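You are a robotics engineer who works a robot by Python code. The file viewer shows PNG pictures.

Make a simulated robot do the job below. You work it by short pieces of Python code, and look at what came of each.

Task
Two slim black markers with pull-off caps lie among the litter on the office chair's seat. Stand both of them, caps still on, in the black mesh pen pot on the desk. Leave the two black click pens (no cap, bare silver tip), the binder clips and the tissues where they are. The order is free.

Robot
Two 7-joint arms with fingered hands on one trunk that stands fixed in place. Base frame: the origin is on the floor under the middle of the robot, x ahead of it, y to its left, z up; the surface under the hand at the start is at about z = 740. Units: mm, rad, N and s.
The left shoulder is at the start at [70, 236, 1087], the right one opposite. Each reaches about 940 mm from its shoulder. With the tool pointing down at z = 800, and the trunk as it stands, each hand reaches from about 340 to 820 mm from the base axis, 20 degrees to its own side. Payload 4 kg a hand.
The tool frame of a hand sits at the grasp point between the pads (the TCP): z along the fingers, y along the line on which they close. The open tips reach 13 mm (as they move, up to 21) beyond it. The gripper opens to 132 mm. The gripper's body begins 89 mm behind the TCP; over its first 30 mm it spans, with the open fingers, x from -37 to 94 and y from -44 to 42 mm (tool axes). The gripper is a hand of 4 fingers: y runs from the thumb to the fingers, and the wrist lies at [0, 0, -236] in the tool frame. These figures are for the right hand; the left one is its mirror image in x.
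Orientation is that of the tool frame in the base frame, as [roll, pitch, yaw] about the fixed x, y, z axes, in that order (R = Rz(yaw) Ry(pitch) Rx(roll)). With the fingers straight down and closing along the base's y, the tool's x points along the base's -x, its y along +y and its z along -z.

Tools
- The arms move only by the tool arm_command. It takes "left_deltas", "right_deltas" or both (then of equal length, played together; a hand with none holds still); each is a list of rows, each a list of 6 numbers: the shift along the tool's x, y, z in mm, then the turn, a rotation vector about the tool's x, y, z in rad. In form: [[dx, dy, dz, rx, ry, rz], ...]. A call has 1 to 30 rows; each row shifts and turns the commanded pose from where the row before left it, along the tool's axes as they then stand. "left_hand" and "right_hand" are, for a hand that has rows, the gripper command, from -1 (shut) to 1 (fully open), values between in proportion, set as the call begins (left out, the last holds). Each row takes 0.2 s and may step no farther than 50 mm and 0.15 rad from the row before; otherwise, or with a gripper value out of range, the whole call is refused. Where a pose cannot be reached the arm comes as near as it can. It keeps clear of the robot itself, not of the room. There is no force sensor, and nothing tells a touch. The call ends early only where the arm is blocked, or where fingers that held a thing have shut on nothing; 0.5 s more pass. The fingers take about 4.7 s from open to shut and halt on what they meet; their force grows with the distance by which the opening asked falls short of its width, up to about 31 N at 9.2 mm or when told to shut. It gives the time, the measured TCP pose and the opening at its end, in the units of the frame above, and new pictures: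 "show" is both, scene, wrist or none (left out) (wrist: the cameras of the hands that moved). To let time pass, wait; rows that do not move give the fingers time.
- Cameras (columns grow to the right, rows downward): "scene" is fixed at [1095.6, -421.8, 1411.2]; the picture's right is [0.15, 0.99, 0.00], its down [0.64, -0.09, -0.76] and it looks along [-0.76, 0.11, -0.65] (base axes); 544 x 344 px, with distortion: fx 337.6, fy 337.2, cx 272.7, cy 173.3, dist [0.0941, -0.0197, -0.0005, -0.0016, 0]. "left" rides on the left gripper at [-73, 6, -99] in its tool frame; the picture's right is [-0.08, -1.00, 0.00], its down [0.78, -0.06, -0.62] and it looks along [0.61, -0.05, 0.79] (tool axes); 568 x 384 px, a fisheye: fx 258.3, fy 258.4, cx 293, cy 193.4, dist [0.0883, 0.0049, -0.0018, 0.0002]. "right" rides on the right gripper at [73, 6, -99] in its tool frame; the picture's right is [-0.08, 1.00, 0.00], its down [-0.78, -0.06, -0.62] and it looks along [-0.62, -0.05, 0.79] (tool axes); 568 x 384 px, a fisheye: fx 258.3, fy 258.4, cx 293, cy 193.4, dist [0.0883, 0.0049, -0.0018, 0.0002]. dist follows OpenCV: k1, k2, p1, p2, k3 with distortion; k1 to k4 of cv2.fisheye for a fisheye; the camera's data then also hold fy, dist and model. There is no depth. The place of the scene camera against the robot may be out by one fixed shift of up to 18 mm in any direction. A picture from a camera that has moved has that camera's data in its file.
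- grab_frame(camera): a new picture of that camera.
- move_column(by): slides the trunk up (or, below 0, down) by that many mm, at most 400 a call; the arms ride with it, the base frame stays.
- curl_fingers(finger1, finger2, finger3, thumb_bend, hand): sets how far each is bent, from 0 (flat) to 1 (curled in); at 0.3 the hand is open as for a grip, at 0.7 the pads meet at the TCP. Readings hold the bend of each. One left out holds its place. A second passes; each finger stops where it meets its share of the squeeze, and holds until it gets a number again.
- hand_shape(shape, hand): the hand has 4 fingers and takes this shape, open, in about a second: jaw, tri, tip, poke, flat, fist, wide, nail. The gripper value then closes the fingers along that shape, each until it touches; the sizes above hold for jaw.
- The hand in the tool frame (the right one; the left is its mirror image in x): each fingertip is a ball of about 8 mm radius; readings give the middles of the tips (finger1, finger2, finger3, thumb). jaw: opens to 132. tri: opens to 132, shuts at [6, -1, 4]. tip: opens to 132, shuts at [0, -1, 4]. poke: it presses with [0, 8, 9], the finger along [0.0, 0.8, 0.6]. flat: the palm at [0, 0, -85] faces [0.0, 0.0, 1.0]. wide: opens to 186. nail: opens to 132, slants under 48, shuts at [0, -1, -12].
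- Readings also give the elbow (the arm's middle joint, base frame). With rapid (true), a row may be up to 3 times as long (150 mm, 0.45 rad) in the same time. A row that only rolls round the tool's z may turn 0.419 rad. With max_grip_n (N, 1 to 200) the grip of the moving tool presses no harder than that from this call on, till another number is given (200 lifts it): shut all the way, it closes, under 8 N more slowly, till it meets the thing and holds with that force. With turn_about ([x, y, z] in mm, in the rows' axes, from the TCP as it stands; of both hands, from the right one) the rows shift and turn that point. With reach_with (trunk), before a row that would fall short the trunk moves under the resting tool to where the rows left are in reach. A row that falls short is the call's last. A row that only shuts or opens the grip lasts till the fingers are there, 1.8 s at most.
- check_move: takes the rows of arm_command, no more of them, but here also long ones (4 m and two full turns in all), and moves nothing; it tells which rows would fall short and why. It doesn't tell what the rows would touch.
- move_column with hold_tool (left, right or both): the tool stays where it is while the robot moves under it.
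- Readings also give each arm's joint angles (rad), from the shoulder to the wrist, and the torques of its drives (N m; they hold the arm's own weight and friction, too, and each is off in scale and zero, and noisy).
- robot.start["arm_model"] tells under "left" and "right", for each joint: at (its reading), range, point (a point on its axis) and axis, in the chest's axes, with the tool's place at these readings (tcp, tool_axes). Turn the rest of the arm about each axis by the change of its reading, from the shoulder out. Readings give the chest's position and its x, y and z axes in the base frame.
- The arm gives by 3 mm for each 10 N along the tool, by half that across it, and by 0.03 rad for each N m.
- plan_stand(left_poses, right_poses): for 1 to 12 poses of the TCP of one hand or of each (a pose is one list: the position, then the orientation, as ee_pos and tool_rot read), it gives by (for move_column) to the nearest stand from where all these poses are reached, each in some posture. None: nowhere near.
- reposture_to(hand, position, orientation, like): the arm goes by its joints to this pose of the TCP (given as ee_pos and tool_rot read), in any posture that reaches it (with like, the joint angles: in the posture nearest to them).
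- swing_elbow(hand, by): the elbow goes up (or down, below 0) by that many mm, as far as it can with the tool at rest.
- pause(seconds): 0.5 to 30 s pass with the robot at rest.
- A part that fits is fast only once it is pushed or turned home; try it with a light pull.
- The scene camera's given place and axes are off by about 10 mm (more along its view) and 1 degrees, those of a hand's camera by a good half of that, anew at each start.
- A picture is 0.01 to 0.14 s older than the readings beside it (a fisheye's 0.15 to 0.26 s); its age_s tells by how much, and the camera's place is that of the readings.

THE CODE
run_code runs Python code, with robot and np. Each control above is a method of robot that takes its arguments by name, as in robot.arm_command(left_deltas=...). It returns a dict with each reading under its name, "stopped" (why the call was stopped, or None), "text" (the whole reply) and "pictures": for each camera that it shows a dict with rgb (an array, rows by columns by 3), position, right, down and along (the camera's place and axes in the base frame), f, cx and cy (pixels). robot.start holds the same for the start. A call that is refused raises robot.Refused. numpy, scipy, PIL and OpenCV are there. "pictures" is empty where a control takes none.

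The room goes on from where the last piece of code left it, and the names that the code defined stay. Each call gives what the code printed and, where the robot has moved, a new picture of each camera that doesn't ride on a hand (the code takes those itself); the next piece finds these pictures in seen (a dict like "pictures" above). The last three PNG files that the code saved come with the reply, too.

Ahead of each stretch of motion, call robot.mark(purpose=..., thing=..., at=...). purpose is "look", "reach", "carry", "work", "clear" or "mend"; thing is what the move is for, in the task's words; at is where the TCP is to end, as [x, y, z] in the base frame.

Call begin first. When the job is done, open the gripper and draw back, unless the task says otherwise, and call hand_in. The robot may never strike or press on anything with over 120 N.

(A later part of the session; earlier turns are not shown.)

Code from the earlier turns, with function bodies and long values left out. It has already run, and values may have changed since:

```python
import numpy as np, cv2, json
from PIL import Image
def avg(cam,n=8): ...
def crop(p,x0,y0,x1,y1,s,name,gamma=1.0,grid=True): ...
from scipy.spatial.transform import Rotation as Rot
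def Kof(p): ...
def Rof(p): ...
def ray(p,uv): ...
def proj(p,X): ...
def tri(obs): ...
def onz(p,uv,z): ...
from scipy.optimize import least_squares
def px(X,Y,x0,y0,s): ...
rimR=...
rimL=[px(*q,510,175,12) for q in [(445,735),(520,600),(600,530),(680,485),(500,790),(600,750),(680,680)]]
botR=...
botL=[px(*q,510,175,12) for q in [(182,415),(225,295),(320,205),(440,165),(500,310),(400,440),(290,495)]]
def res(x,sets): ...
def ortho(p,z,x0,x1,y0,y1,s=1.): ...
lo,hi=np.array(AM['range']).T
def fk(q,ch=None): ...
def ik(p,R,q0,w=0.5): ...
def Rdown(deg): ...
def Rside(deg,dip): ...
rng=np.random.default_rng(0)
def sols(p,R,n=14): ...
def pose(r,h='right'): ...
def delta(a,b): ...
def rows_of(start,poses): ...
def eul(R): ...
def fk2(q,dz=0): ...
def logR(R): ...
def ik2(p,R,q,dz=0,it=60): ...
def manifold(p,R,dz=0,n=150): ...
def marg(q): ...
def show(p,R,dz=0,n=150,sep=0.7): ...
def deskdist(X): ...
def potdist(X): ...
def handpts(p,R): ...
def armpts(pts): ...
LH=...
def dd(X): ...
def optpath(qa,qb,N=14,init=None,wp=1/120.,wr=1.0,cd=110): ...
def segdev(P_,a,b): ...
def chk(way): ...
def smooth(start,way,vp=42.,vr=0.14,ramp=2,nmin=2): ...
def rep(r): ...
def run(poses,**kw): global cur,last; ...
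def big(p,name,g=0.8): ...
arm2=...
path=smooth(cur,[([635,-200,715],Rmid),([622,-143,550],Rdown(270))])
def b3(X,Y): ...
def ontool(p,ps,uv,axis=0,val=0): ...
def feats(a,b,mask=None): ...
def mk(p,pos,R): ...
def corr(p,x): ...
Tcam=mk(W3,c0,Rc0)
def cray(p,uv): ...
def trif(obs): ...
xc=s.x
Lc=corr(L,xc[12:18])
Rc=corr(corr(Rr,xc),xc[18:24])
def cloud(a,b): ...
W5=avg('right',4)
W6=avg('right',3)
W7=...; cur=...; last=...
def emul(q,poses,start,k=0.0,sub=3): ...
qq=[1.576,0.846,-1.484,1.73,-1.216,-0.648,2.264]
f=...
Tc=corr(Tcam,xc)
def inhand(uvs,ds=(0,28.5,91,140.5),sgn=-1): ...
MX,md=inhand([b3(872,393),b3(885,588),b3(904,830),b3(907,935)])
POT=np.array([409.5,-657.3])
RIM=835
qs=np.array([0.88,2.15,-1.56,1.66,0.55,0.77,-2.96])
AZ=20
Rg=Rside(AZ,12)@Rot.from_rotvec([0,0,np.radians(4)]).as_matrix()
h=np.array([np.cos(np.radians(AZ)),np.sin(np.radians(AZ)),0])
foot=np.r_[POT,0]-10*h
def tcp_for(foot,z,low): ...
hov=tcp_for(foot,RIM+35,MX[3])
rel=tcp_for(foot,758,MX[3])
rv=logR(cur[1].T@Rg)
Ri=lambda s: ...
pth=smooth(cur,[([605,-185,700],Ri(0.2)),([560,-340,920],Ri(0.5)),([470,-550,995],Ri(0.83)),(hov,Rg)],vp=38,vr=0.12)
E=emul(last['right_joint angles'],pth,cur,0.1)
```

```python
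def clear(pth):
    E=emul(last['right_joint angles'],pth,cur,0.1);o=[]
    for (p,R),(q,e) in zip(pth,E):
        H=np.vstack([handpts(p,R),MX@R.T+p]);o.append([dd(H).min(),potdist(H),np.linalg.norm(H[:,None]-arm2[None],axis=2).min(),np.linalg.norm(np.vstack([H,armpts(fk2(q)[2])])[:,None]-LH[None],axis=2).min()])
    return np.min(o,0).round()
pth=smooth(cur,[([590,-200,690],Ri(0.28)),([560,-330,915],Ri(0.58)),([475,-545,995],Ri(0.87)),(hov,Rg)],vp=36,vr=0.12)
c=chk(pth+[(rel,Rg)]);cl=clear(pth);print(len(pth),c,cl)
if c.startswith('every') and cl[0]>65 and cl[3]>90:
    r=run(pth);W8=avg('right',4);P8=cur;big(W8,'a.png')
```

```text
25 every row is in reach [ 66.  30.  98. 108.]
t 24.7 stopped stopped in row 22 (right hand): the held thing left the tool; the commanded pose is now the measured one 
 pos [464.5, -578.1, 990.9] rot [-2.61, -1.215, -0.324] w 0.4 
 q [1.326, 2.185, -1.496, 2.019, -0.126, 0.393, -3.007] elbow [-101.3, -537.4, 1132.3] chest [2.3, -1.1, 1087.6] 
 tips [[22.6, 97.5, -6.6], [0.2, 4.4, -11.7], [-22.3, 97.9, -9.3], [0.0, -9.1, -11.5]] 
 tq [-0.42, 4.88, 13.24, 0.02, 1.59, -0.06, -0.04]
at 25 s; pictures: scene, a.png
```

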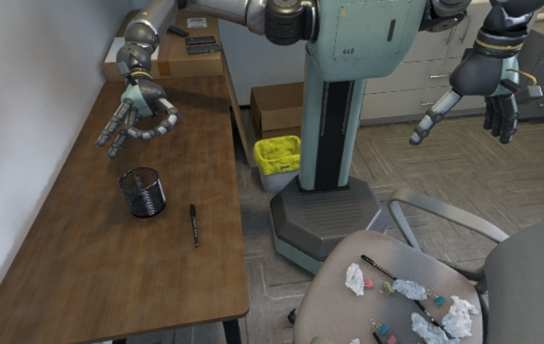

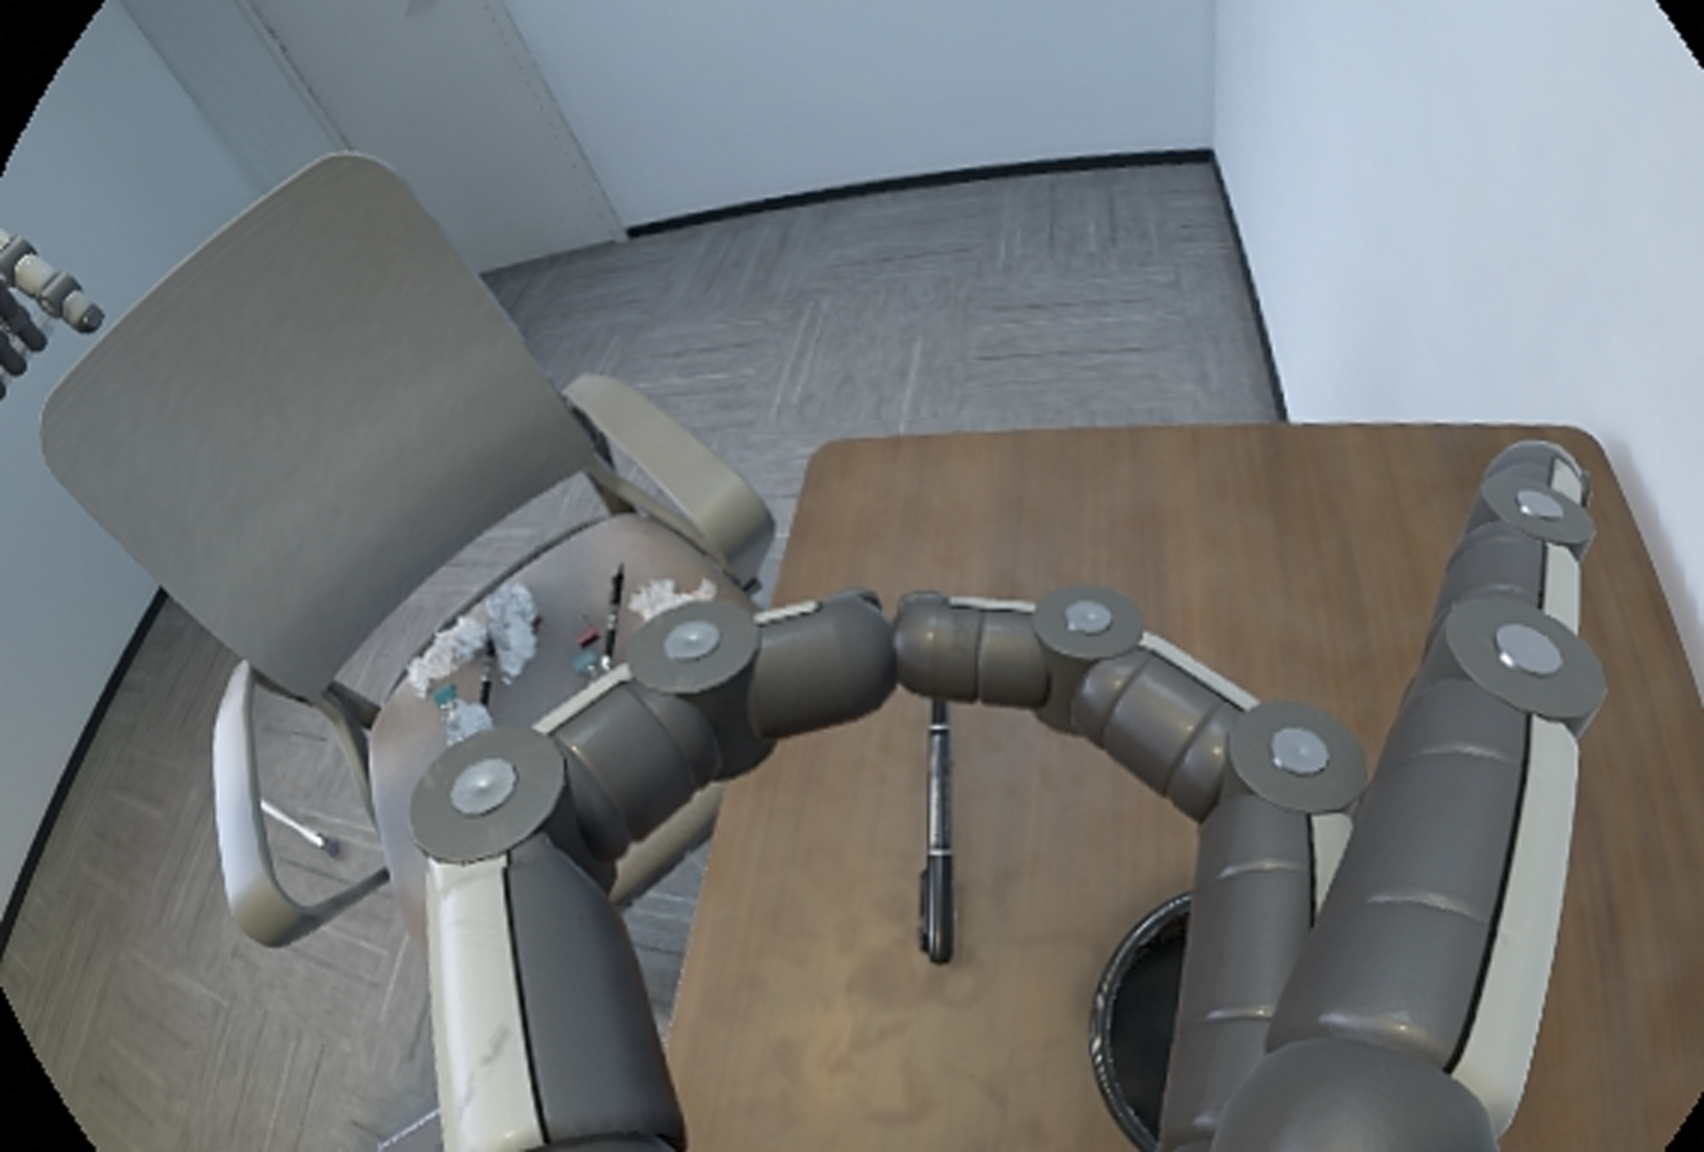

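```python
S3=avg('scene',4);L3=avg('left',4)
crop(W8,285,220,345,330,9,'a.png',0.6);crop(S3,165,195,225,255,14,'b.png',0.6)
ims=[]
for p in (W5,W6,W7):
    crop(p,268,120,328,325,6,'t.png',0.55);ims.append(np.array(Image.open('t.png')))
import os;os.remove('t.png')
Image.fromarray(np.hstack(ims)).save('c.png')
W8c=corr(W8,xc)
print([onz(W8c,b3(*q),z) for q,z in [((939,728),750),((939,853),750),((939,962),746)]])
print([onz(S3,q,745) for q in [(192.3,204.5),(196.5,247)]])
```

```text
[array([ 536.3, -530.9,  750. ]), array([ 475.6, -538.3,  750. ]), array([ 428. , -543.7,  746. ])]
[array([ 414. , -543.4,  745. ]), array([ 561. , -528.2,  745. ])]
at 25 s; pictures: a.png, b.png, c.png
```

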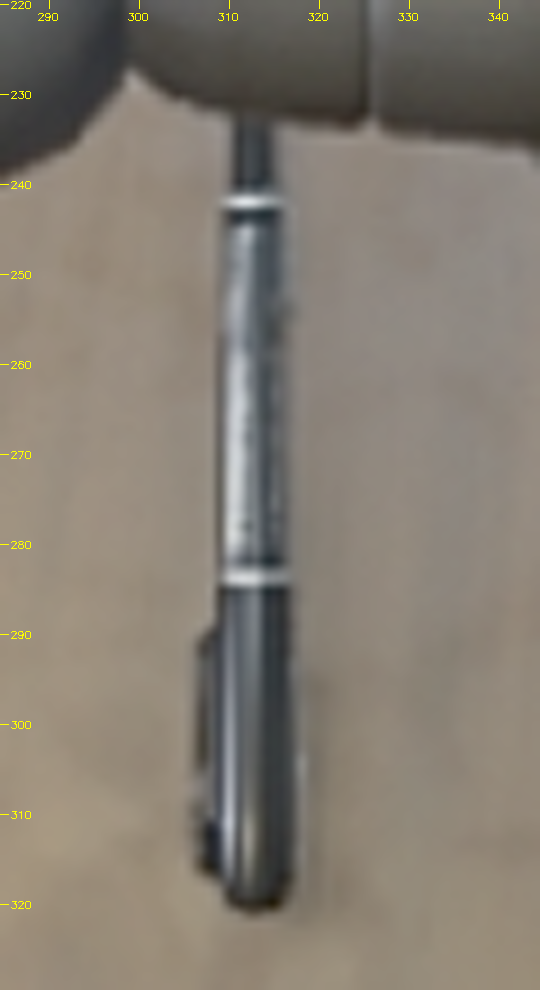

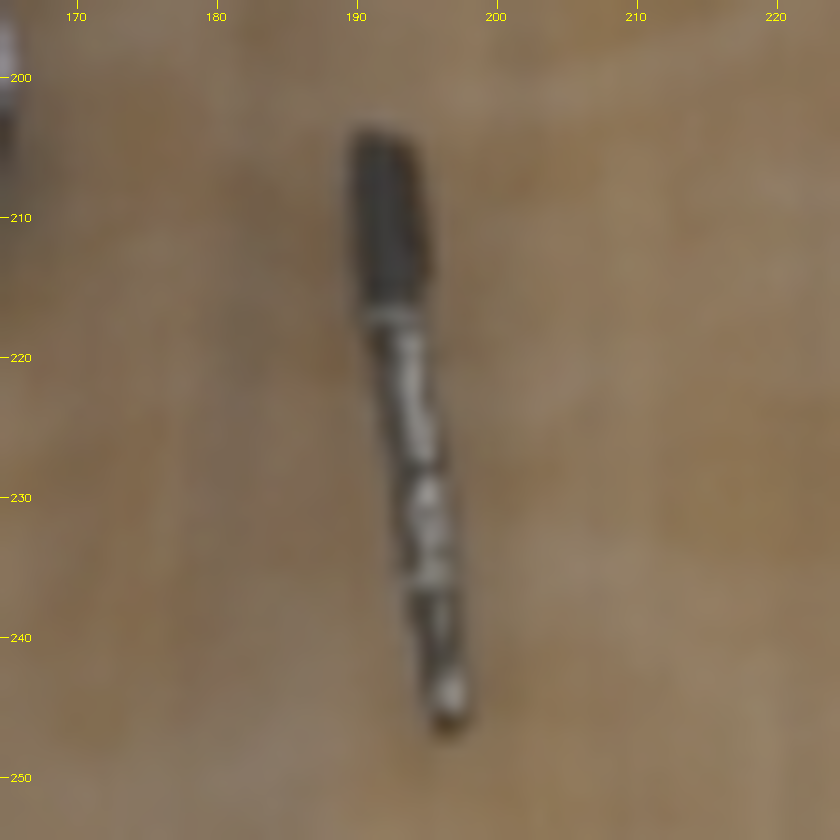

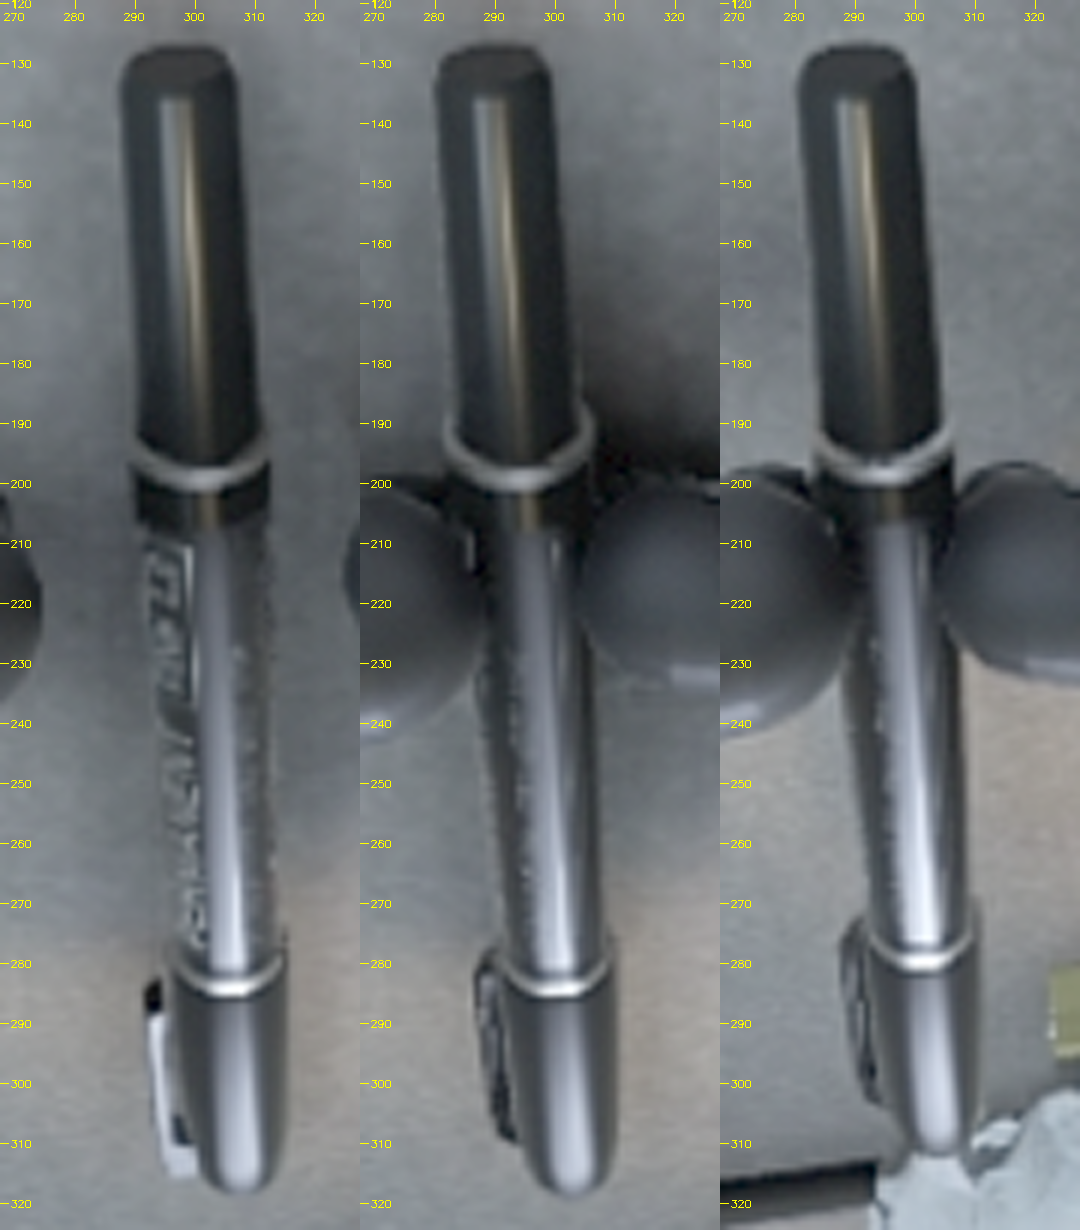

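```python
G=np.array([507,-534.5])
def Rz(a): return Rot.from_rotvec([0,0,np.radians(a)]).as_matrix()
def tell(pth,step=4):
    E=emul(last['right_joint angles'],pth,cur,0.1);print(len(pth),chk(pth[::max(1,len(pth)//28+1)]+[pth[-1]]))
    for (p,R),(q,e) in list(zip(pth,E))[::step]+[(pth[-1],E[-1])]:
        H=handpts(p,R);pt=fk2(q)[2];print('  ',p.round(),q,round(e,2),'desk',dd(H).min().round(),'pot',potdist(H).round(),'elbow',pt[3].round(),'j5',pt[4].round())
for yaw,Rp in [(6.8,Rside(20,15)),(186.8,Rside(10,15)@Rz(180))]:
    if yaw<90: a=smooth(cur,[(np.r_[G,790],Rdown(yaw))])
    else: a=smooth(cur,[([500,-520,920],Rot.from_rotvec([0,-0.5,0]).as_matrix()@Rdown(275)),(np.r_[G,790],Rdown(yaw))])
    b=smooth(a[-1],[(np.r_[G,738],Rdown(yaw))]);c=smooth(b[-1],[(np.r_[G,860],Rdown(yaw)),([430,-657,955],Rp)]);d=smooth(c[-1],[([430,-657,852],Rp)])
    tell(a+b+c+d)
```

```text
34 every row is in reach
   [ 466. -576.  982.] [ 1.21  2.17 -1.43  2.   -0.11  0.4  -2.98] 0.0 desk 180.0 pot 86.0 elbow [ -86. -538. 1151.] j5 [ 179. -615. 1091.]
   [ 483. -559.  901.] [ 0.56  2.07 -0.84  1.94 -0.48  0.33 -2.88] 0.0 desk 112.0 pot 22.0 elbow [  15. -551. 1220.] j5 [ 282. -585. 1137.]
   [ 502. -540.  816.] [-0.46  2.22 -0.08  1.7  -0.7   0.46 -2.73] 0.0 desk 52.0 pot 12.0 elbow [ 194. -512. 1260.] j5 [ 437. -523. 1117.]
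   [ 507. -534.  751.] [-0.8   2.3   0.08  1.55 -0.71  0.5  -2.7 ] 0.0 desk -4.0 pot 22.0 elbow [ 263. -491. 1227.] j5 [ 487. -503. 1056.]
   [ 507. -534.  824.] [-0.64  2.34  0.06  1.56 -0.85  0.6  -2.75] 0.0 desk 68.0 pot 21.0 elbow [ 244. -482. 1263.] j5 [ 489. -495. 1125.]
   [ 493. -557.  919.] [ 0.04  2.18 -0.32  1.78 -0.72  0.51 -2.88] 0.0 desk 146.0 pot 53.0 elbow [  97. -526. 1277.] j5 [ 366. -553. 1199.]
   [ 464. -604.  947.] [ 0.49  2.23 -1.06  1.85  0.05  0.55 -2.96] 0.0 desk 162.0 pot 67.0 elbow [  -2. -527. 1261.] j5 [ 222. -638. 1131.]
   [ 430. -657.  955.] [ 0.58  2.07 -1.51  1.58  0.85  0.67 -2.83] 0.0 desk 171.0 pot 73.0 elbow [  -1. -555. 1203.] j5 [ 140. -713. 1018.]
   [ 430. -657.  864.] [ 0.38  1.87 -1.56  1.44  1.08  0.57 -2.84] 0.0 desk 80.0 pot 0.0 elbow [  47. -576. 1154.] j5 [ 139. -720.  930.]
   [ 430. -657.  852.] [ 0.35  1.84 -1.56  1.42  1.11  0.56 -2.83] 0.0 desk 68.0 pot 0.0 elbow [  53. -578. 1145.] j5 [ 139. -721.  918.]
47 every row is in reach
   [ 466. -575.  989.] [ 1.25  2.19 -1.46  2.03 -0.09  0.36 -2.93] 0.0 desk 183.0 pot 88.0 elbow [ -92. -536. 1145.] j5 [ 174. -610. 1089.]
   [ 481. -548.  972.] [ 1.1   2.13 -1.16  2.16 -0.43  0.08 -2.35] 0.0 desk 142.0 pot 44.0 elbow [ -65. -544. 1171.] j5 [ 215. -557. 1140.]
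   [ 493. -527.  947.] [ 0.97  1.91 -0.8   2.09 -0.95  0.04 -1.75] 0.0 desk 119.0 pot 44.0 elbow [   9. -570. 1157.] j5 [ 286. -525. 1184.]
   [ 500. -520.  917.] [ 0.81  1.59 -0.45  1.91 -1.44 -0.02 -1.27] 0.0 desk 111.0 pot 48.0 elbow [  97. -582. 1103.] j5 [ 356. -521. 1196.]
   [ 504. -521.  878.] [ 1.46  1.43 -1.13  1.77 -1.47 -0.09 -0.75] 0.24 desk 88.0 pot 79.0 elbow [ 151. -574. 1091.] j5 [ 411. -514. 1183.]
   [ 506. -526.  832.] [ 2.05  1.29 -2.    1.63 -1.47  0.03 -0.22] 0.04 desk 61.0 pot 63.0 elbow [ 189. -560. 1132.] j5 [ 465. -504. 1143.]
   [ 507. -534.  790.] [ 2.09  1.15 -2.28  1.44 -1.37  0.23  0.13] 0.0 desk 35.0 pot 26.0 elbow [ 226. -542. 1150.] j5 [ 503. -517. 1103.]
   [ 507. -534.  755.] [ 2.    1.15 -2.26  1.44 -1.3   0.21  0.14] 0.0 desk -0.0 pot 26.0 elbow [ 231. -542. 1136.] j5 [ 503. -519. 1068.]
   [ 502. -542.  897.] [ 2.49  1.27 -2.37  1.56 -1.47  0.23  0.1 ] 0.04 desk 135.0 pot 42.0 elbow [ 167. -559. 1172.] j5 [ 446. -533. 1205.]
   [ 475. -586.  940.] [ 2.45  1.87 -1.87  1.82 -1.44  0.03 -0.16] 0.0 desk 161.0 pot 63.0 elbow [  34. -576. 1025.] j5 [ 268. -617. 1175.]
   [ 436. -648.  955.] [ 2.36  2.25 -1.79  1.77 -1.03  0.32 -0.53] 0.0 desk 155.0 pot 73.0 elbow [ -59. -524.  944.] j5 [ 145. -678. 1064.]
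   [ 430. -657.  888.] [ 2.36  2.33 -1.95  1.69 -0.88  0.4  -0.68] 0.0 desk 81.0 pot 6.0 elbow [ -72. -506.  923.] j5 [ 137. -685.  987.]
   [ 430. -657.  852.] [ 2.34  2.34 -2.04  1.66 -0.79  0.43 -0.72] 0.0 desk 45.0 pot 0.0 elbow [ -76. -503.  921.] j5 [ 139. -683.  952.]
at 25 s; pictures: scene
```

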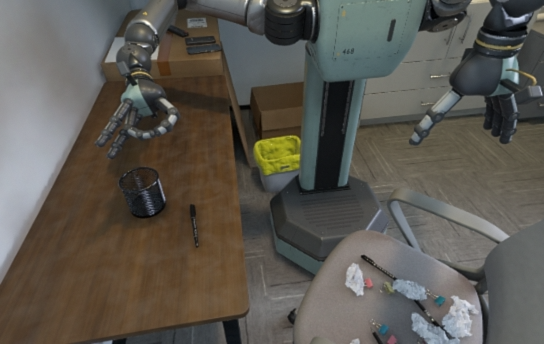

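```python
robot.mark(purpose='mend',thing='the first marker, which slipped onto the desk',at=[508,-535,738])
Rd=Rdown(6.8);rv=logR(cur[1].T@Rd);Ri=lambda s:cur[1]@Rot.from_rotvec(s*rv).as_matrix()
G=np.array([508.5,-535.5])
pth=smooth(cur,[([512,-535,890],Ri(0.7)),(np.r_[G,768],Rd)],vp=30,vr=0.12)
c=chk(pth);pd=min(potdist(handpts(*w)) for w in pth);print(len(pth),c,pd)
if c.startswith('every') and pd>18:
    r=run(pth,right_hand=-0.66,max_grip_n=200);W9=avg('right',4);P9=cur;big(W9,'a.png');crop(W9,265,90,335,300,5,'b.png',0.6)
```

```text
14 every row is in reach 21.925046108704635
t 28.8 stopped None 
 pos [508.0, -535.0, 768.8] rot [-3.141, 0.0, 0.116] w 22.7 
 q [-0.75, 2.339, 0.037, 1.574, -0.688, 0.527, -2.672] elbow [258.2, -485.0, 1244.4] chest [3.5, -3.1, 1088.5] 
 tips [[23.2, 100.9, -11.2], [0.4, 19.3, -9.6], [-22.8, 103.7, -12.1], [0.3, -21.6, -11.9]] 
 tq [14.36, 12.57, 5.92, -2.95, 0.02, -0.14, -0.04]
at 29 s; pictures: scene, a.png, b.png
```

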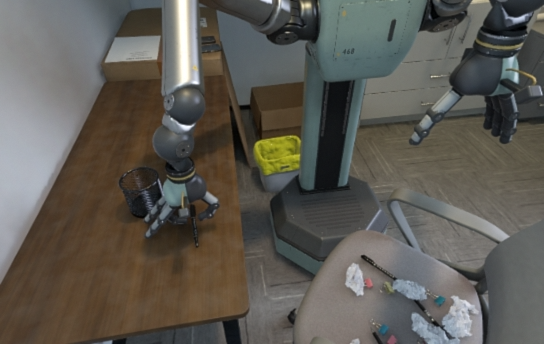

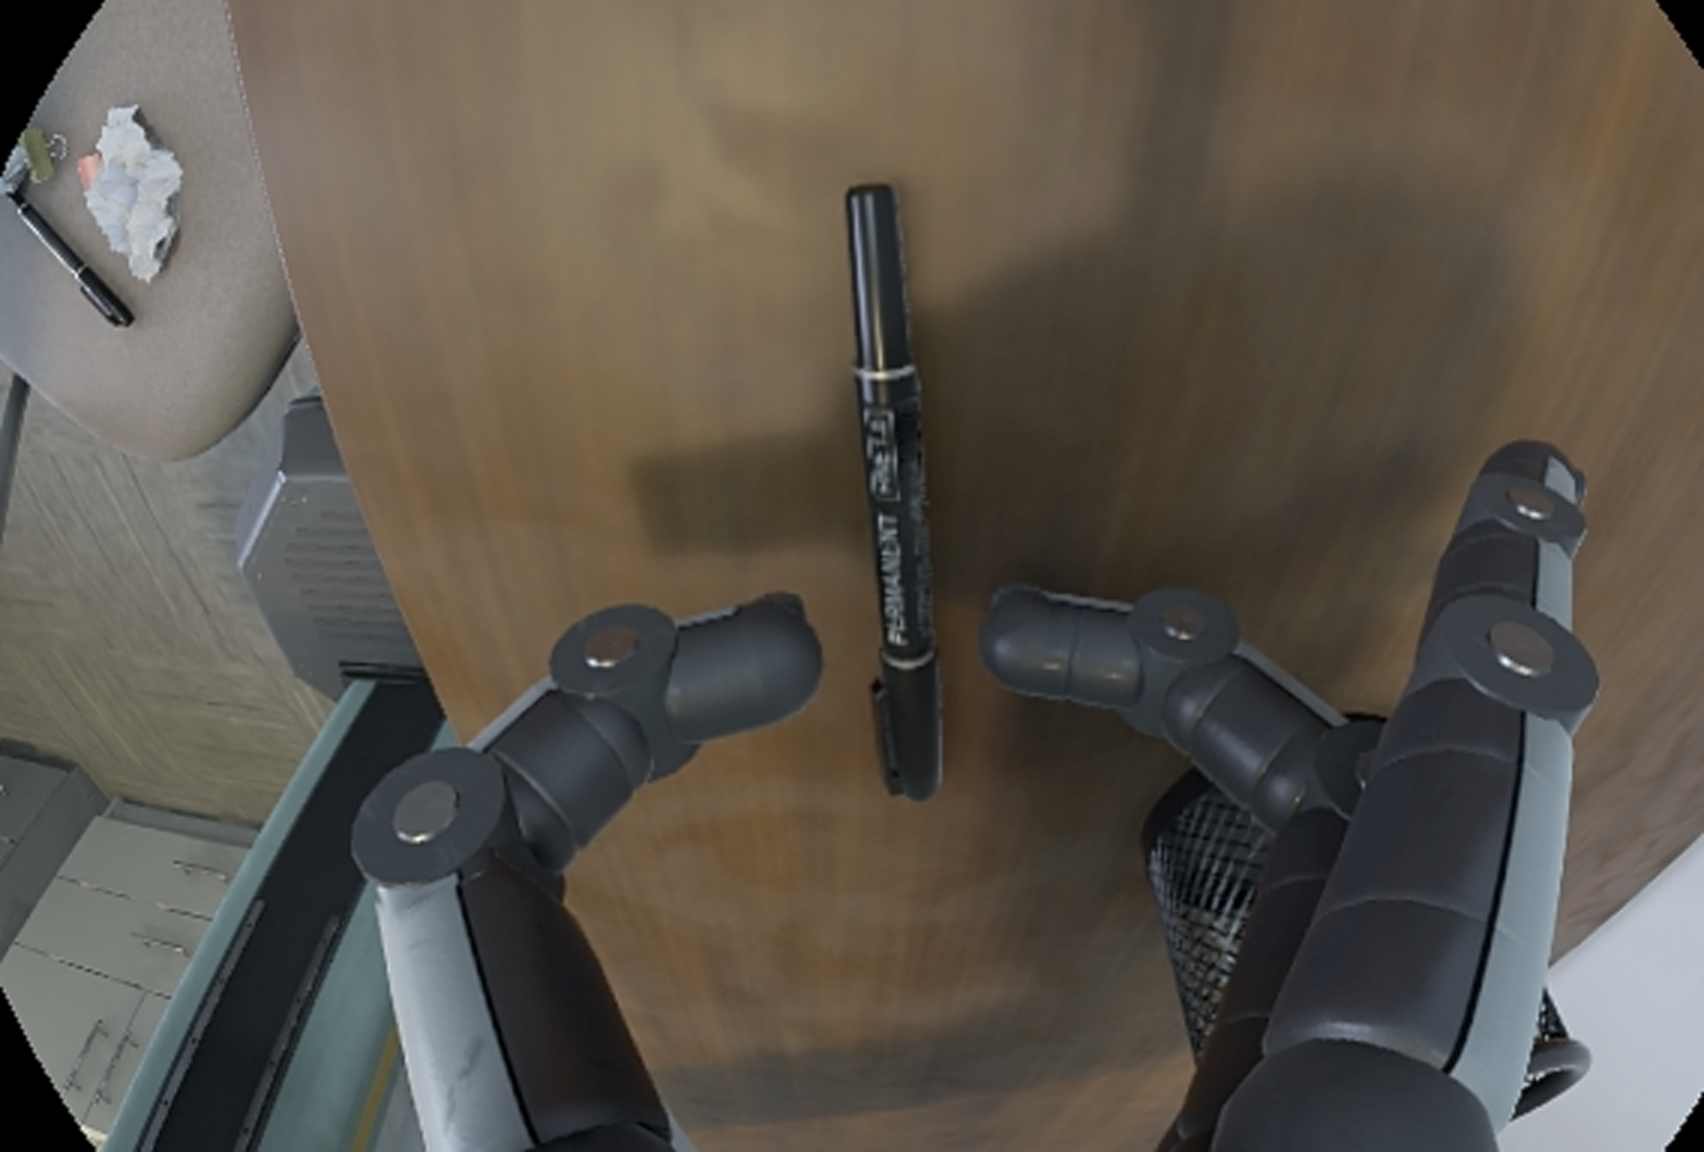

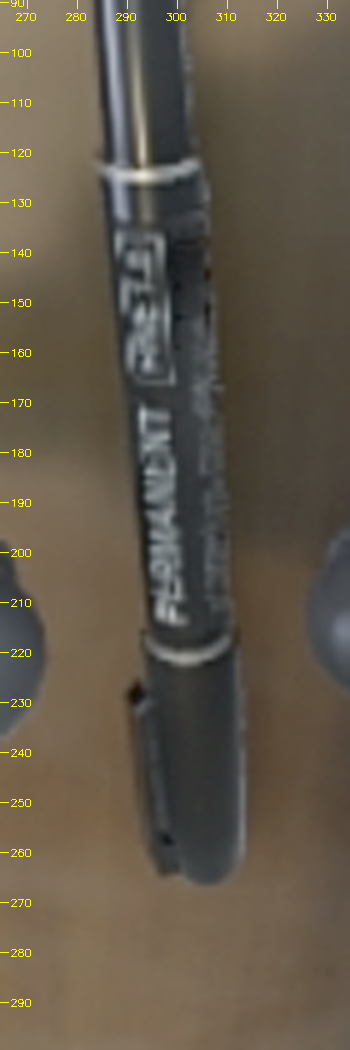

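```python
W9c=corr(W9,xc)
a=tri([(W9c,(294.8,124.5)),(W8c,(312.7,241.9))]);b=tri([(W9c,(302.5,221.5)),(W8c,(313,283.8))]);print(a,b)
a=onz(W9c,(294.8,124.5),750.3);b=onz(W9c,(302.5,221.5),750.7);print(a,b,np.linalg.norm(a-b))
m=(a+b)/2;t=m+1.0*Rd[:,1];t[2]=736;print(t)
r=run(smooth(cur,[(t,Rd)],vp=9,ramp=2));W10=avg('right',4);P10=cur;big(W10,'a.png')
```

```text
(array([ 537.9, -530.8,  747.3]), [0.3, 0.3]) (array([ 476. , -538.9,  748.8]), [0.1, 0.1])
[ 539.2 -531.1  750.3] [ 477.9 -538.9  750.7] 61.79555000159807
[ 508.67 -535.99  736.  ]
t 30.3 stopped None 
 pos [508.8, -534.7, 737.1] rot [3.141, -0.004, 0.119] w 23.2 
 q [-0.838, 2.33, 0.058, 1.546, -0.639, 0.494, -2.66] elbow [270.9, -486.9, 1225.8] chest [3.2, -1.8, 1089.2] 
 tips [[23.2, 100.9, -11.2], [0.2, 17.7, -10.7], [-22.8, 103.7, -12.1], [0.3, -21.6, -11.9]] 
 tq [12.06, 10.55, 5.42, -2.56, 0.09, -0.16, 0.0]
at 30 s; pictures: scene, a.png
```

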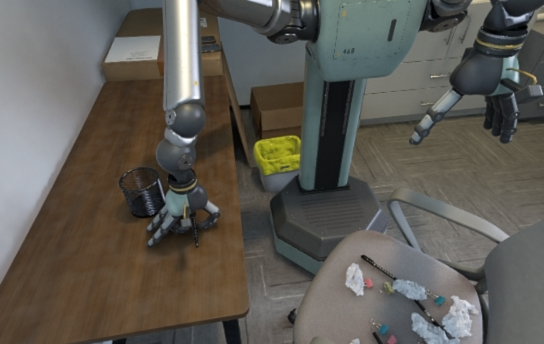

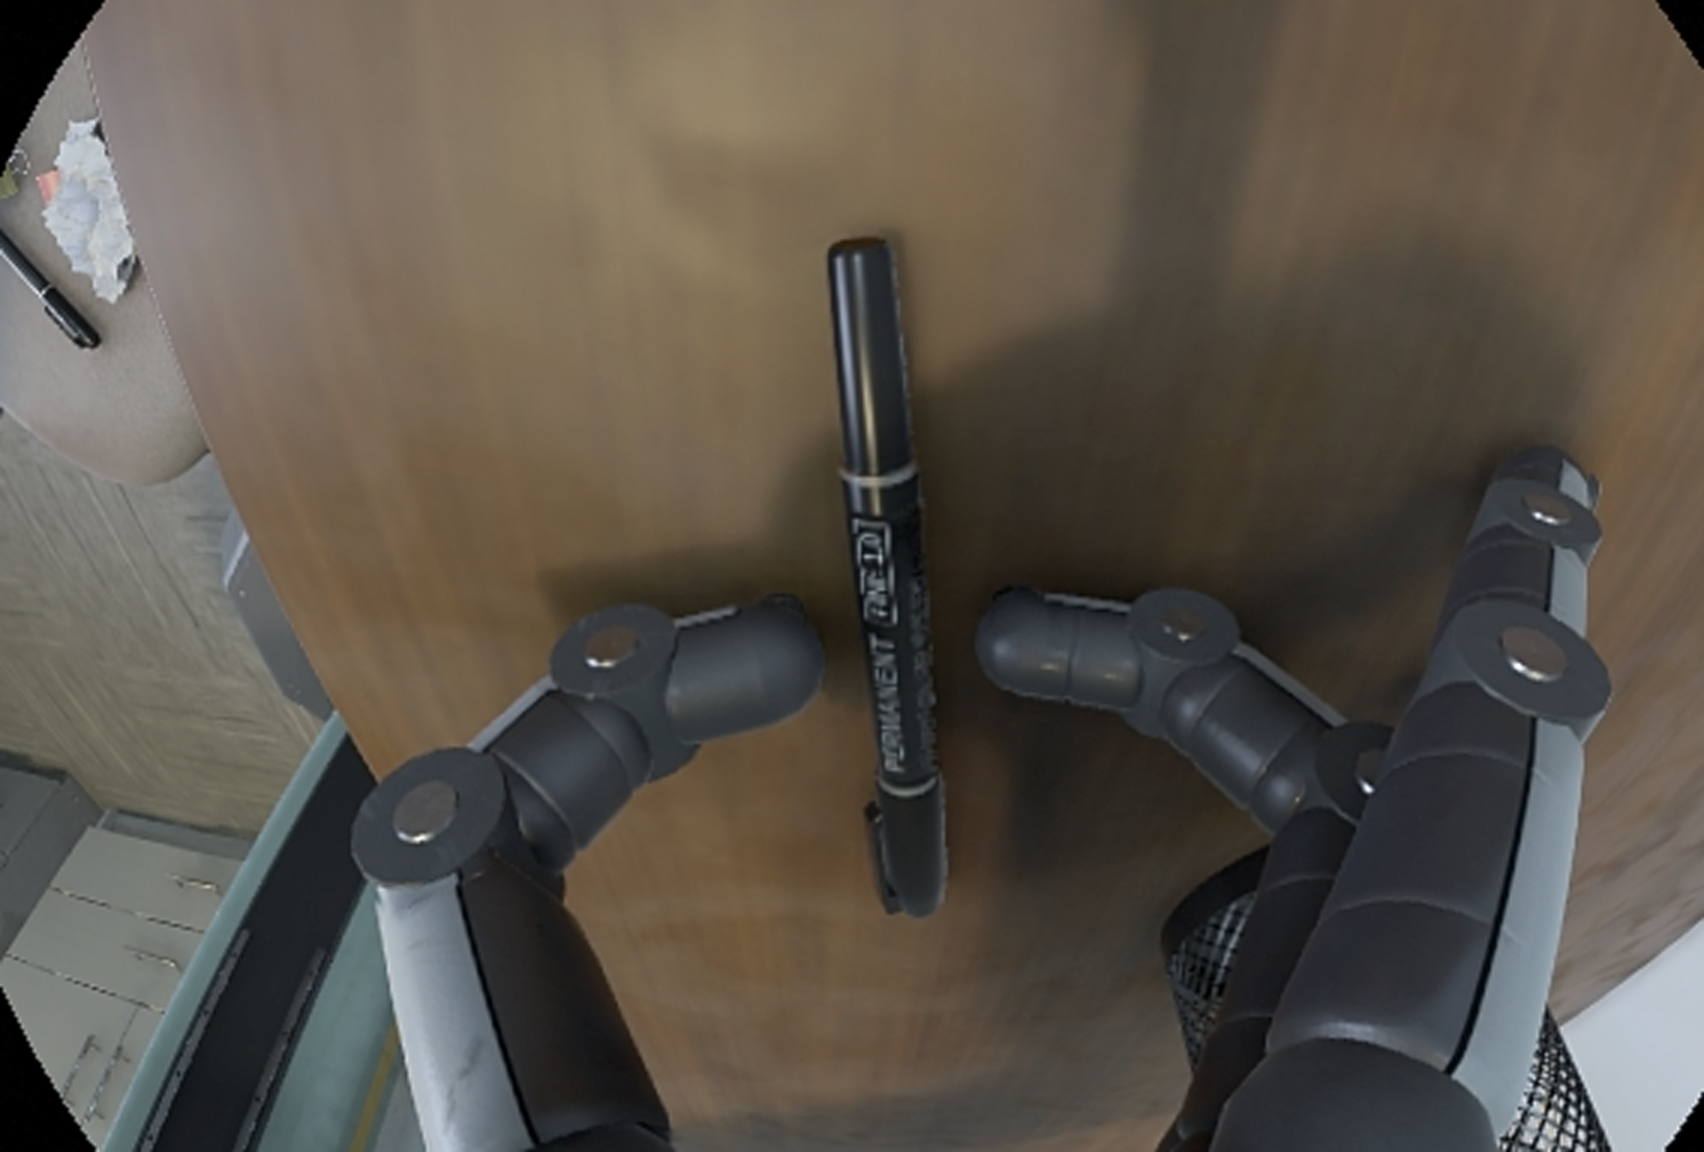

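```python
def strip(ps,name,x0=262,x1=332,y0=70,y1=315,s=5):
    ims=[]
    for p in ps:
        crop(p,x0,y0,x1,y1,s,'/tmp/t.bmp',0.55);ims.append(np.array(Image.open('/tmp/t.bmp')))
    Image.fromarray(np.hstack(ims)).save(name)
last=robot.arm_command(right_deltas=[[0,0,1.5,0,0,0],[0]*6,[0]*6,[0]*6,[0]*6],right_hand=-1,max_grip_n=5);rep(last)
if last['right_grip_width']>11:
    last=robot.arm_command(right_deltas=[[0]*6],right_hand=-1);rep(last)
Wa=avg('right',1)
last=robot.arm_command(right_deltas=[[0,0,-8,0,0,0]]*3);rep(last);Wb=avg('right',1)
last=robot.pause(seconds=2);rep(last);Wc=avg('right',1);cur=pose(last)
strip([W10,Wa,Wb,Wc],'a.png');big(Wc,'b.png')
```

```text
t 31.7 stopped None 
 pos [510.1, -537.4, 736.1] rot [3.139, -0.005, 0.118] w 7.8 
 q [-0.841, 2.33, 0.058, 1.543, -0.637, 0.49, -2.66] elbow [269.3, -486.3, 1225.6] chest [3.3, -1.8, 1089.1] 
 tips [[23.3, 99.5, -9.2], [0.0, 10.2, -11.5], [-23.2, 101.6, -11.1], [-0.9, -14.3, -13.1]] 
 tq [11.83, 10.78, 4.49, -1.66, 0.09, 0.15, 0.04]
t 32.8 stopped None 
 pos [508.3, -535.1, 756.8] rot [-3.14, -0.002, 0.117] w 6.4 
 q [-0.778, 2.339, 0.035, 1.564, -0.663, 0.518, -2.665] elbow [261.8, -486.9, 1241.8] chest [3.9, -2.2, 1088.8] 
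 tips [[23.0, 85.5, -0.1], [0.7, 9.1, -10.5], [-22.9, 85.7, 1.1], [-0.9, -14.3, -13.1]] 
 tq [13.54, 13.39, 6.21, -3.36, 0.03, 0.01, -0.06]
t 34.8 stopped None 
 pos [508.5, -535.2, 756.6] rot [-3.139, -0.002, 0.117] w 6.4 
 q [-0.778, 2.339, 0.035, 1.564, -0.663, 0.52, -2.665] elbow [263.7, -484.5, 1239.0] chest [4.0, -2.3, 1088.9] 
 tips [[23.1, 81.8, 1.7], [0.7, 9.1, -10.5], [-23.1, 81.9, 0.8], [-0.9, -14.3, -13.1]] 
 tq [14.02, 12.58, 6.14, -3.11, 0.0, -0.08, -0.01]
at 35 s; pictures: scene, a.png, b.png
```

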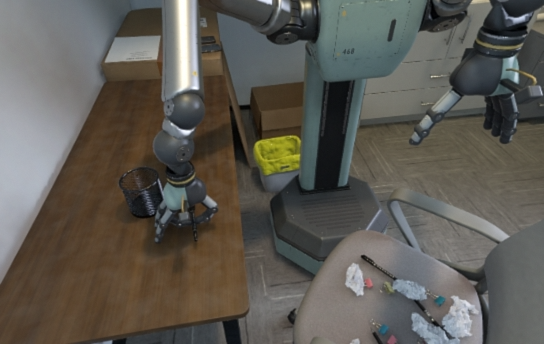

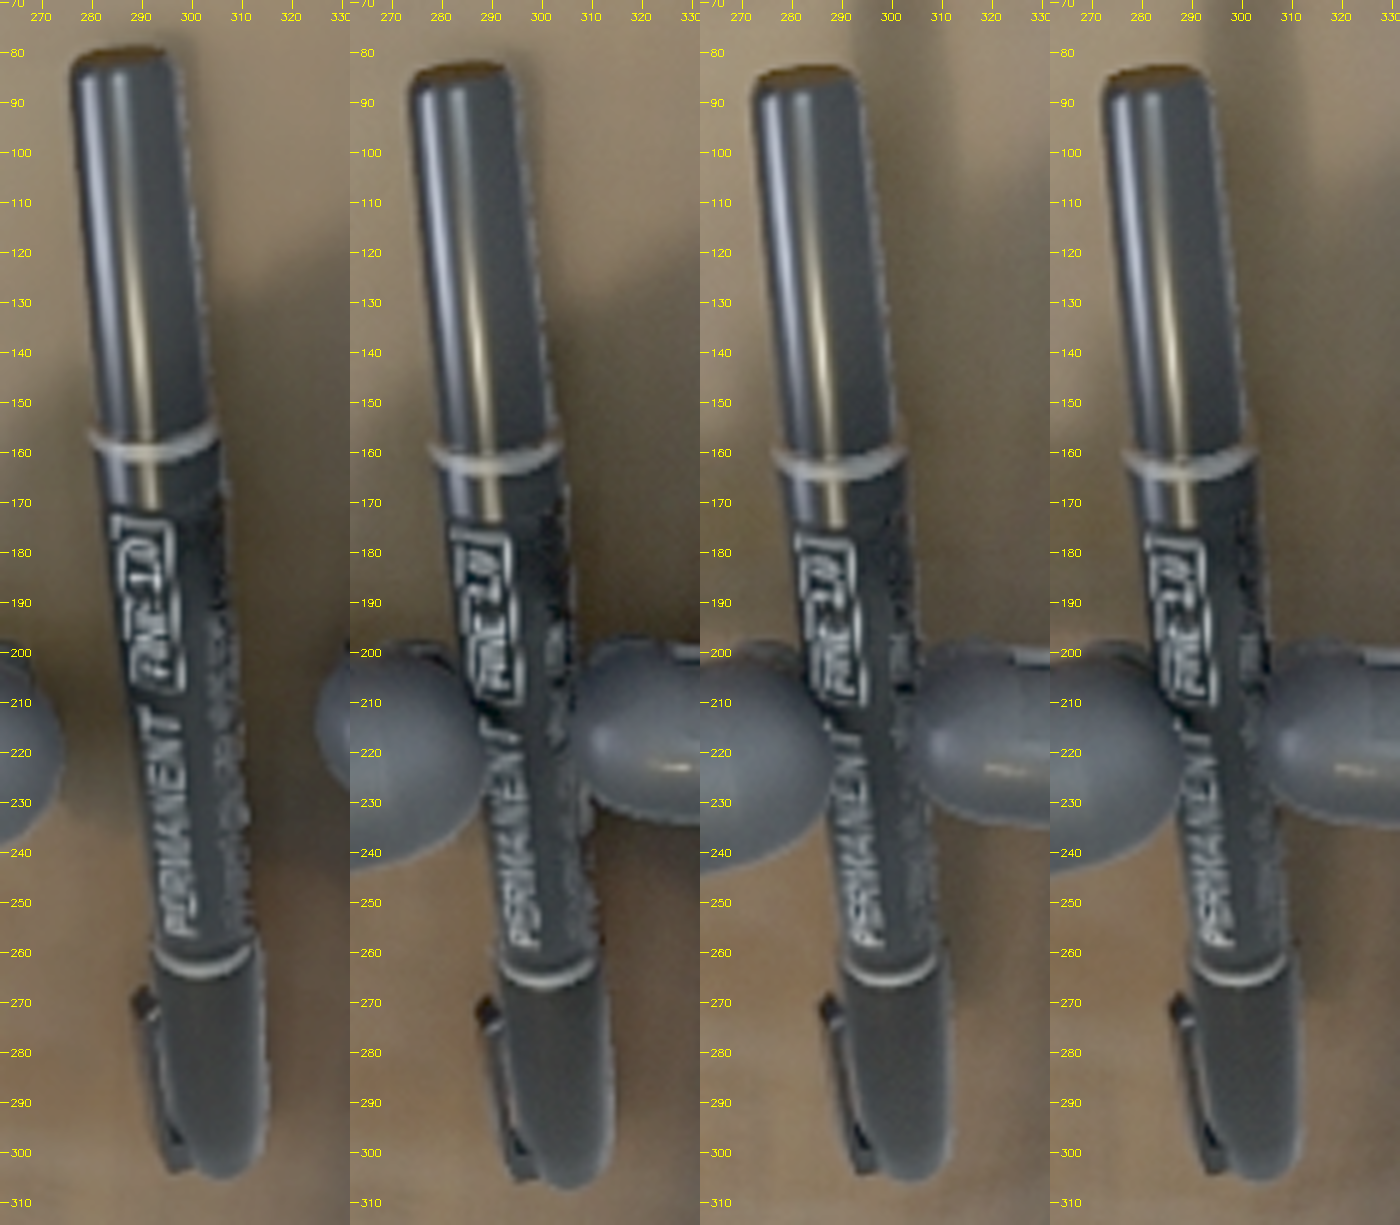

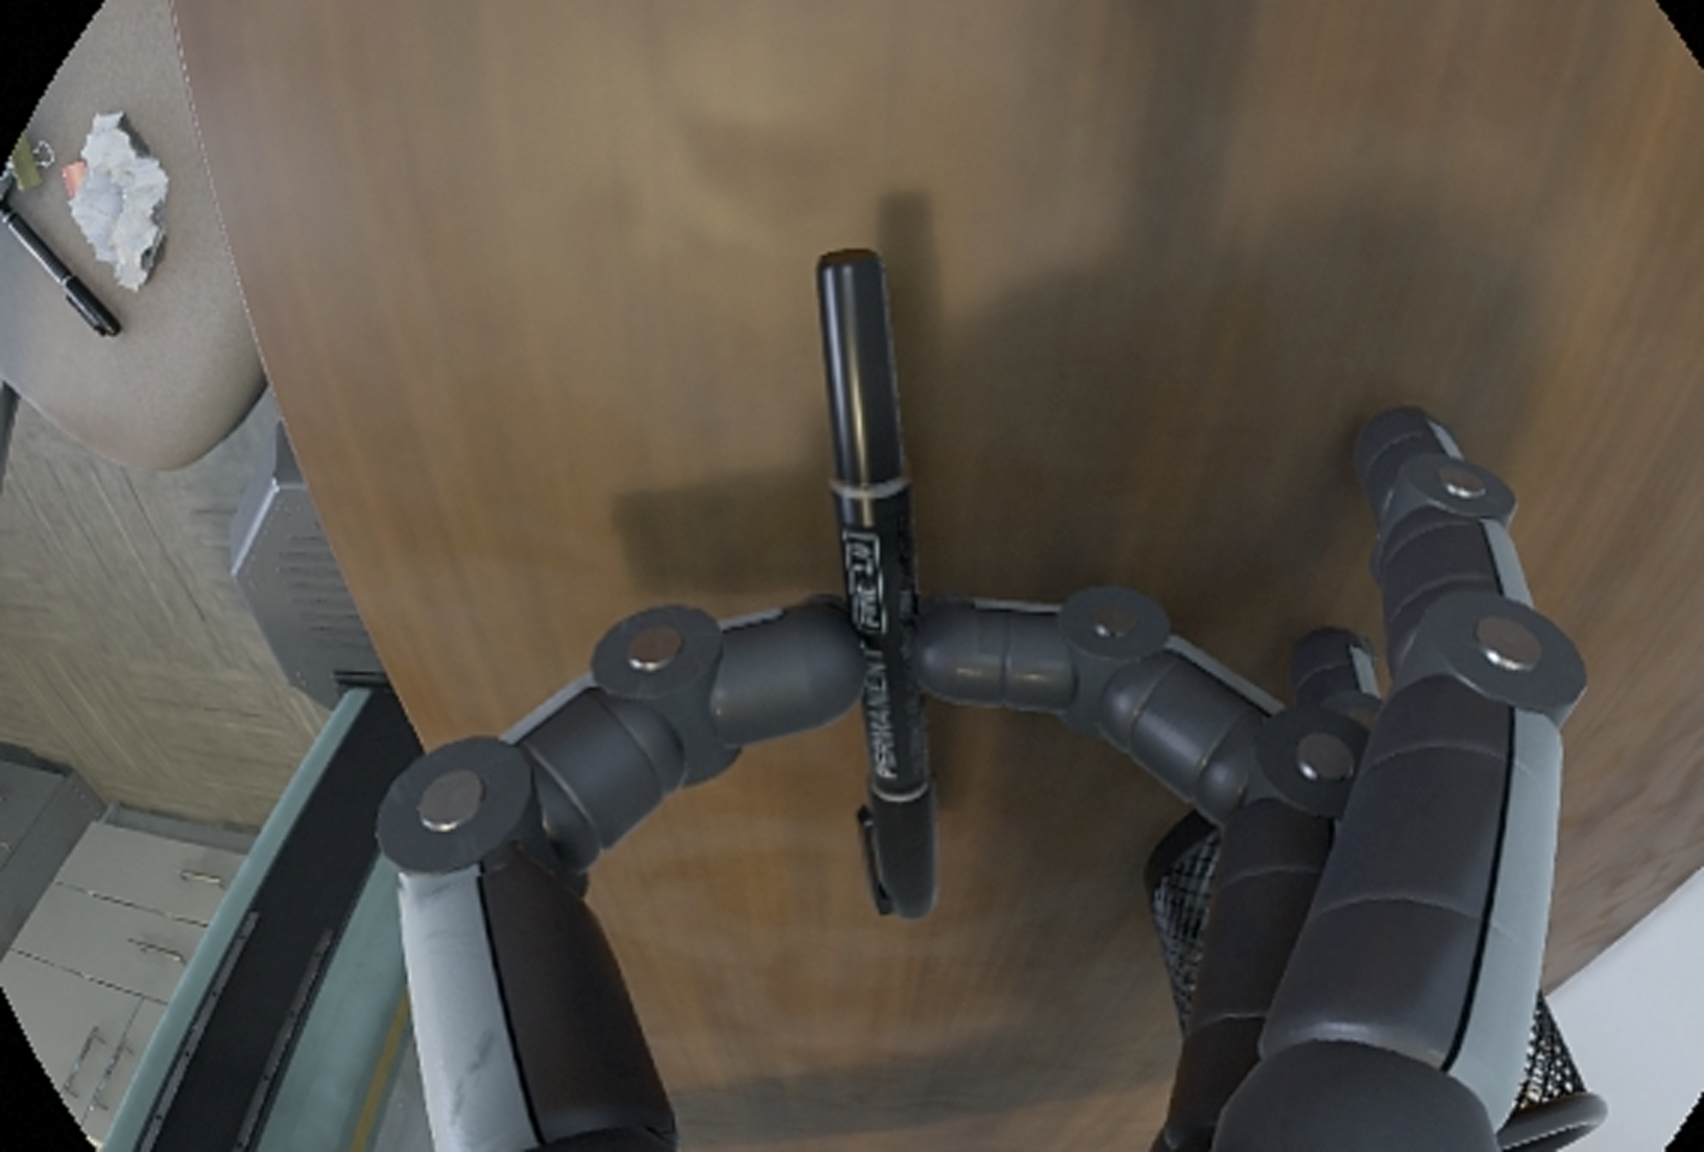

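```python
MX,md=inhand([(282.5,85),(289.7,161),(299.7,262),(304,305)],ds=(0,28,89.8,138));print(MX,md)
Rg=Rside(AZ,14)@Rz(4);print(Rg@md)
foot=np.r_[POT,0]-10*h
hov=tcp_for(foot,RIM+25,MX[3]);rel=tcp_for(foot,775,MX[3]);print(hov,rel)
rv=logR(cur[1].T@Rg);Ri=lambda s:cur[1]@Rot.from_rotvec(s*rv).as_matrix()
pth=smooth(cur,[([508,-550,860],Ri(0.2)),([470,-610,935],Ri(0.65)),(hov,Rg)],vp=22,vr=0.07,ramp=3)
c=chk(pth+[(rel,Rg)]);cl=clear(pth);print(len(pth),c,cl,min(potdist(MX@R.T+p) for p,R in pth));tell(pth)
if c.startswith('every') and min(potdist(MX@R.T+p) for p,R in pth)>18:
    robot.mark(purpose='carry',thing='the first marker, to the pen pot',at=[float(v) for v in rel.round()])
    r=run(pth);W11=avg('right',4);P11=cur;big(W11,'a.png');strip([Wc,W11],'b.png');crop(avg('scene',3),90,90,210,230,8,'c.png',0.7)
```

```text
[-0.02  0.75  0.05 -0.92  0.02 -0.15 -0.06  0.03 -1.71]
[[ 58.39  -2.39 -12.58]
 [ 30.39  -2.22 -12.74]
 [-31.4   -1.86 -13.1 ]
 [-79.6   -1.58 -13.37]] [-1.    0.01 -0.01]
[-0.25 -0.02 -0.97]
[ 432.76 -656.42  933.71] [ 432.76 -656.42  848.71]
23 every row is in reach [  7.  20. 288. 366.] 20.0
23 every row is in reach
   [ 508. -536.  763.] [-0.76  2.32  0.04  1.56 -0.69  0.52 -2.69] 0.0 desk 7.0 pot 22.0 elbow [ 259. -489. 1237.] j5 [ 483. -505. 1067.]
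   [ 508. -544.  836.] [-0.42  2.23 -0.09  1.68 -0.7   0.5  -2.76] 0.0 desk 71.0 pot 24.0 elbow [ 188. -510. 1267.] j5 [ 436. -527. 1135.]
   [ 501. -567.  897.] [-0.01  2.21 -0.45  1.78 -0.46  0.51 -2.81] 0.0 desk 119.0 pot 35.0 elbow [ 103. -521. 1283.] j5 [ 355. -572. 1167.]
   [ 480. -596.  930.] [ 0.25  2.25 -0.85  1.82 -0.05  0.55 -2.84] 0.0 desk 144.0 pot 51.0 elbow [  44. -519. 1286.] j5 [ 270. -622. 1151.]
   [ 460. -624.  935.] [ 0.33  2.21 -1.17  1.76  0.45  0.57 -2.83] 0.0 desk 144.0 pot 52.0 elbow [  26. -531. 1264.] j5 [ 200. -668. 1089.]
   [ 438. -651.  934.] [ 0.38  2.06 -1.43  1.59  0.93  0.6  -2.74] 0.0 desk 142.0 pot 50.0 elbow [  28. -556. 1213.] j5 [ 149. -710. 1010.]
   [ 433. -656.  934.] [ 0.38  2.01 -1.48  1.53  1.06  0.59 -2.7 ] 0.0 desk 142.0 pot 50.0 elbow [  32. -562. 1198.] j5 [ 140. -720.  991.]
t 40.1 stopped None 
 pos [433.9, -657.7, 935.3] rot [-2.878, -1.321, 0.077] w 6.4 
 q [0.852, 2.04, -1.63, 1.609, 0.649, 0.71, -2.918] elbow [-28.2, -561.3, 1174.0] chest [2.4, -3.2, 1087.6] 
 tips [[23.1, 81.8, 1.7], [0.7, 9.1, -10.5], [-23.1, 81.9, 0.8], [-0.9, -14.3, -13.1]] 
 tq [0.17, 16.8, 10.43, -1.44, 1.47, -0.2, -0.1]
at 40 s; pictures: scene, a.png, b.png, c.png
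```

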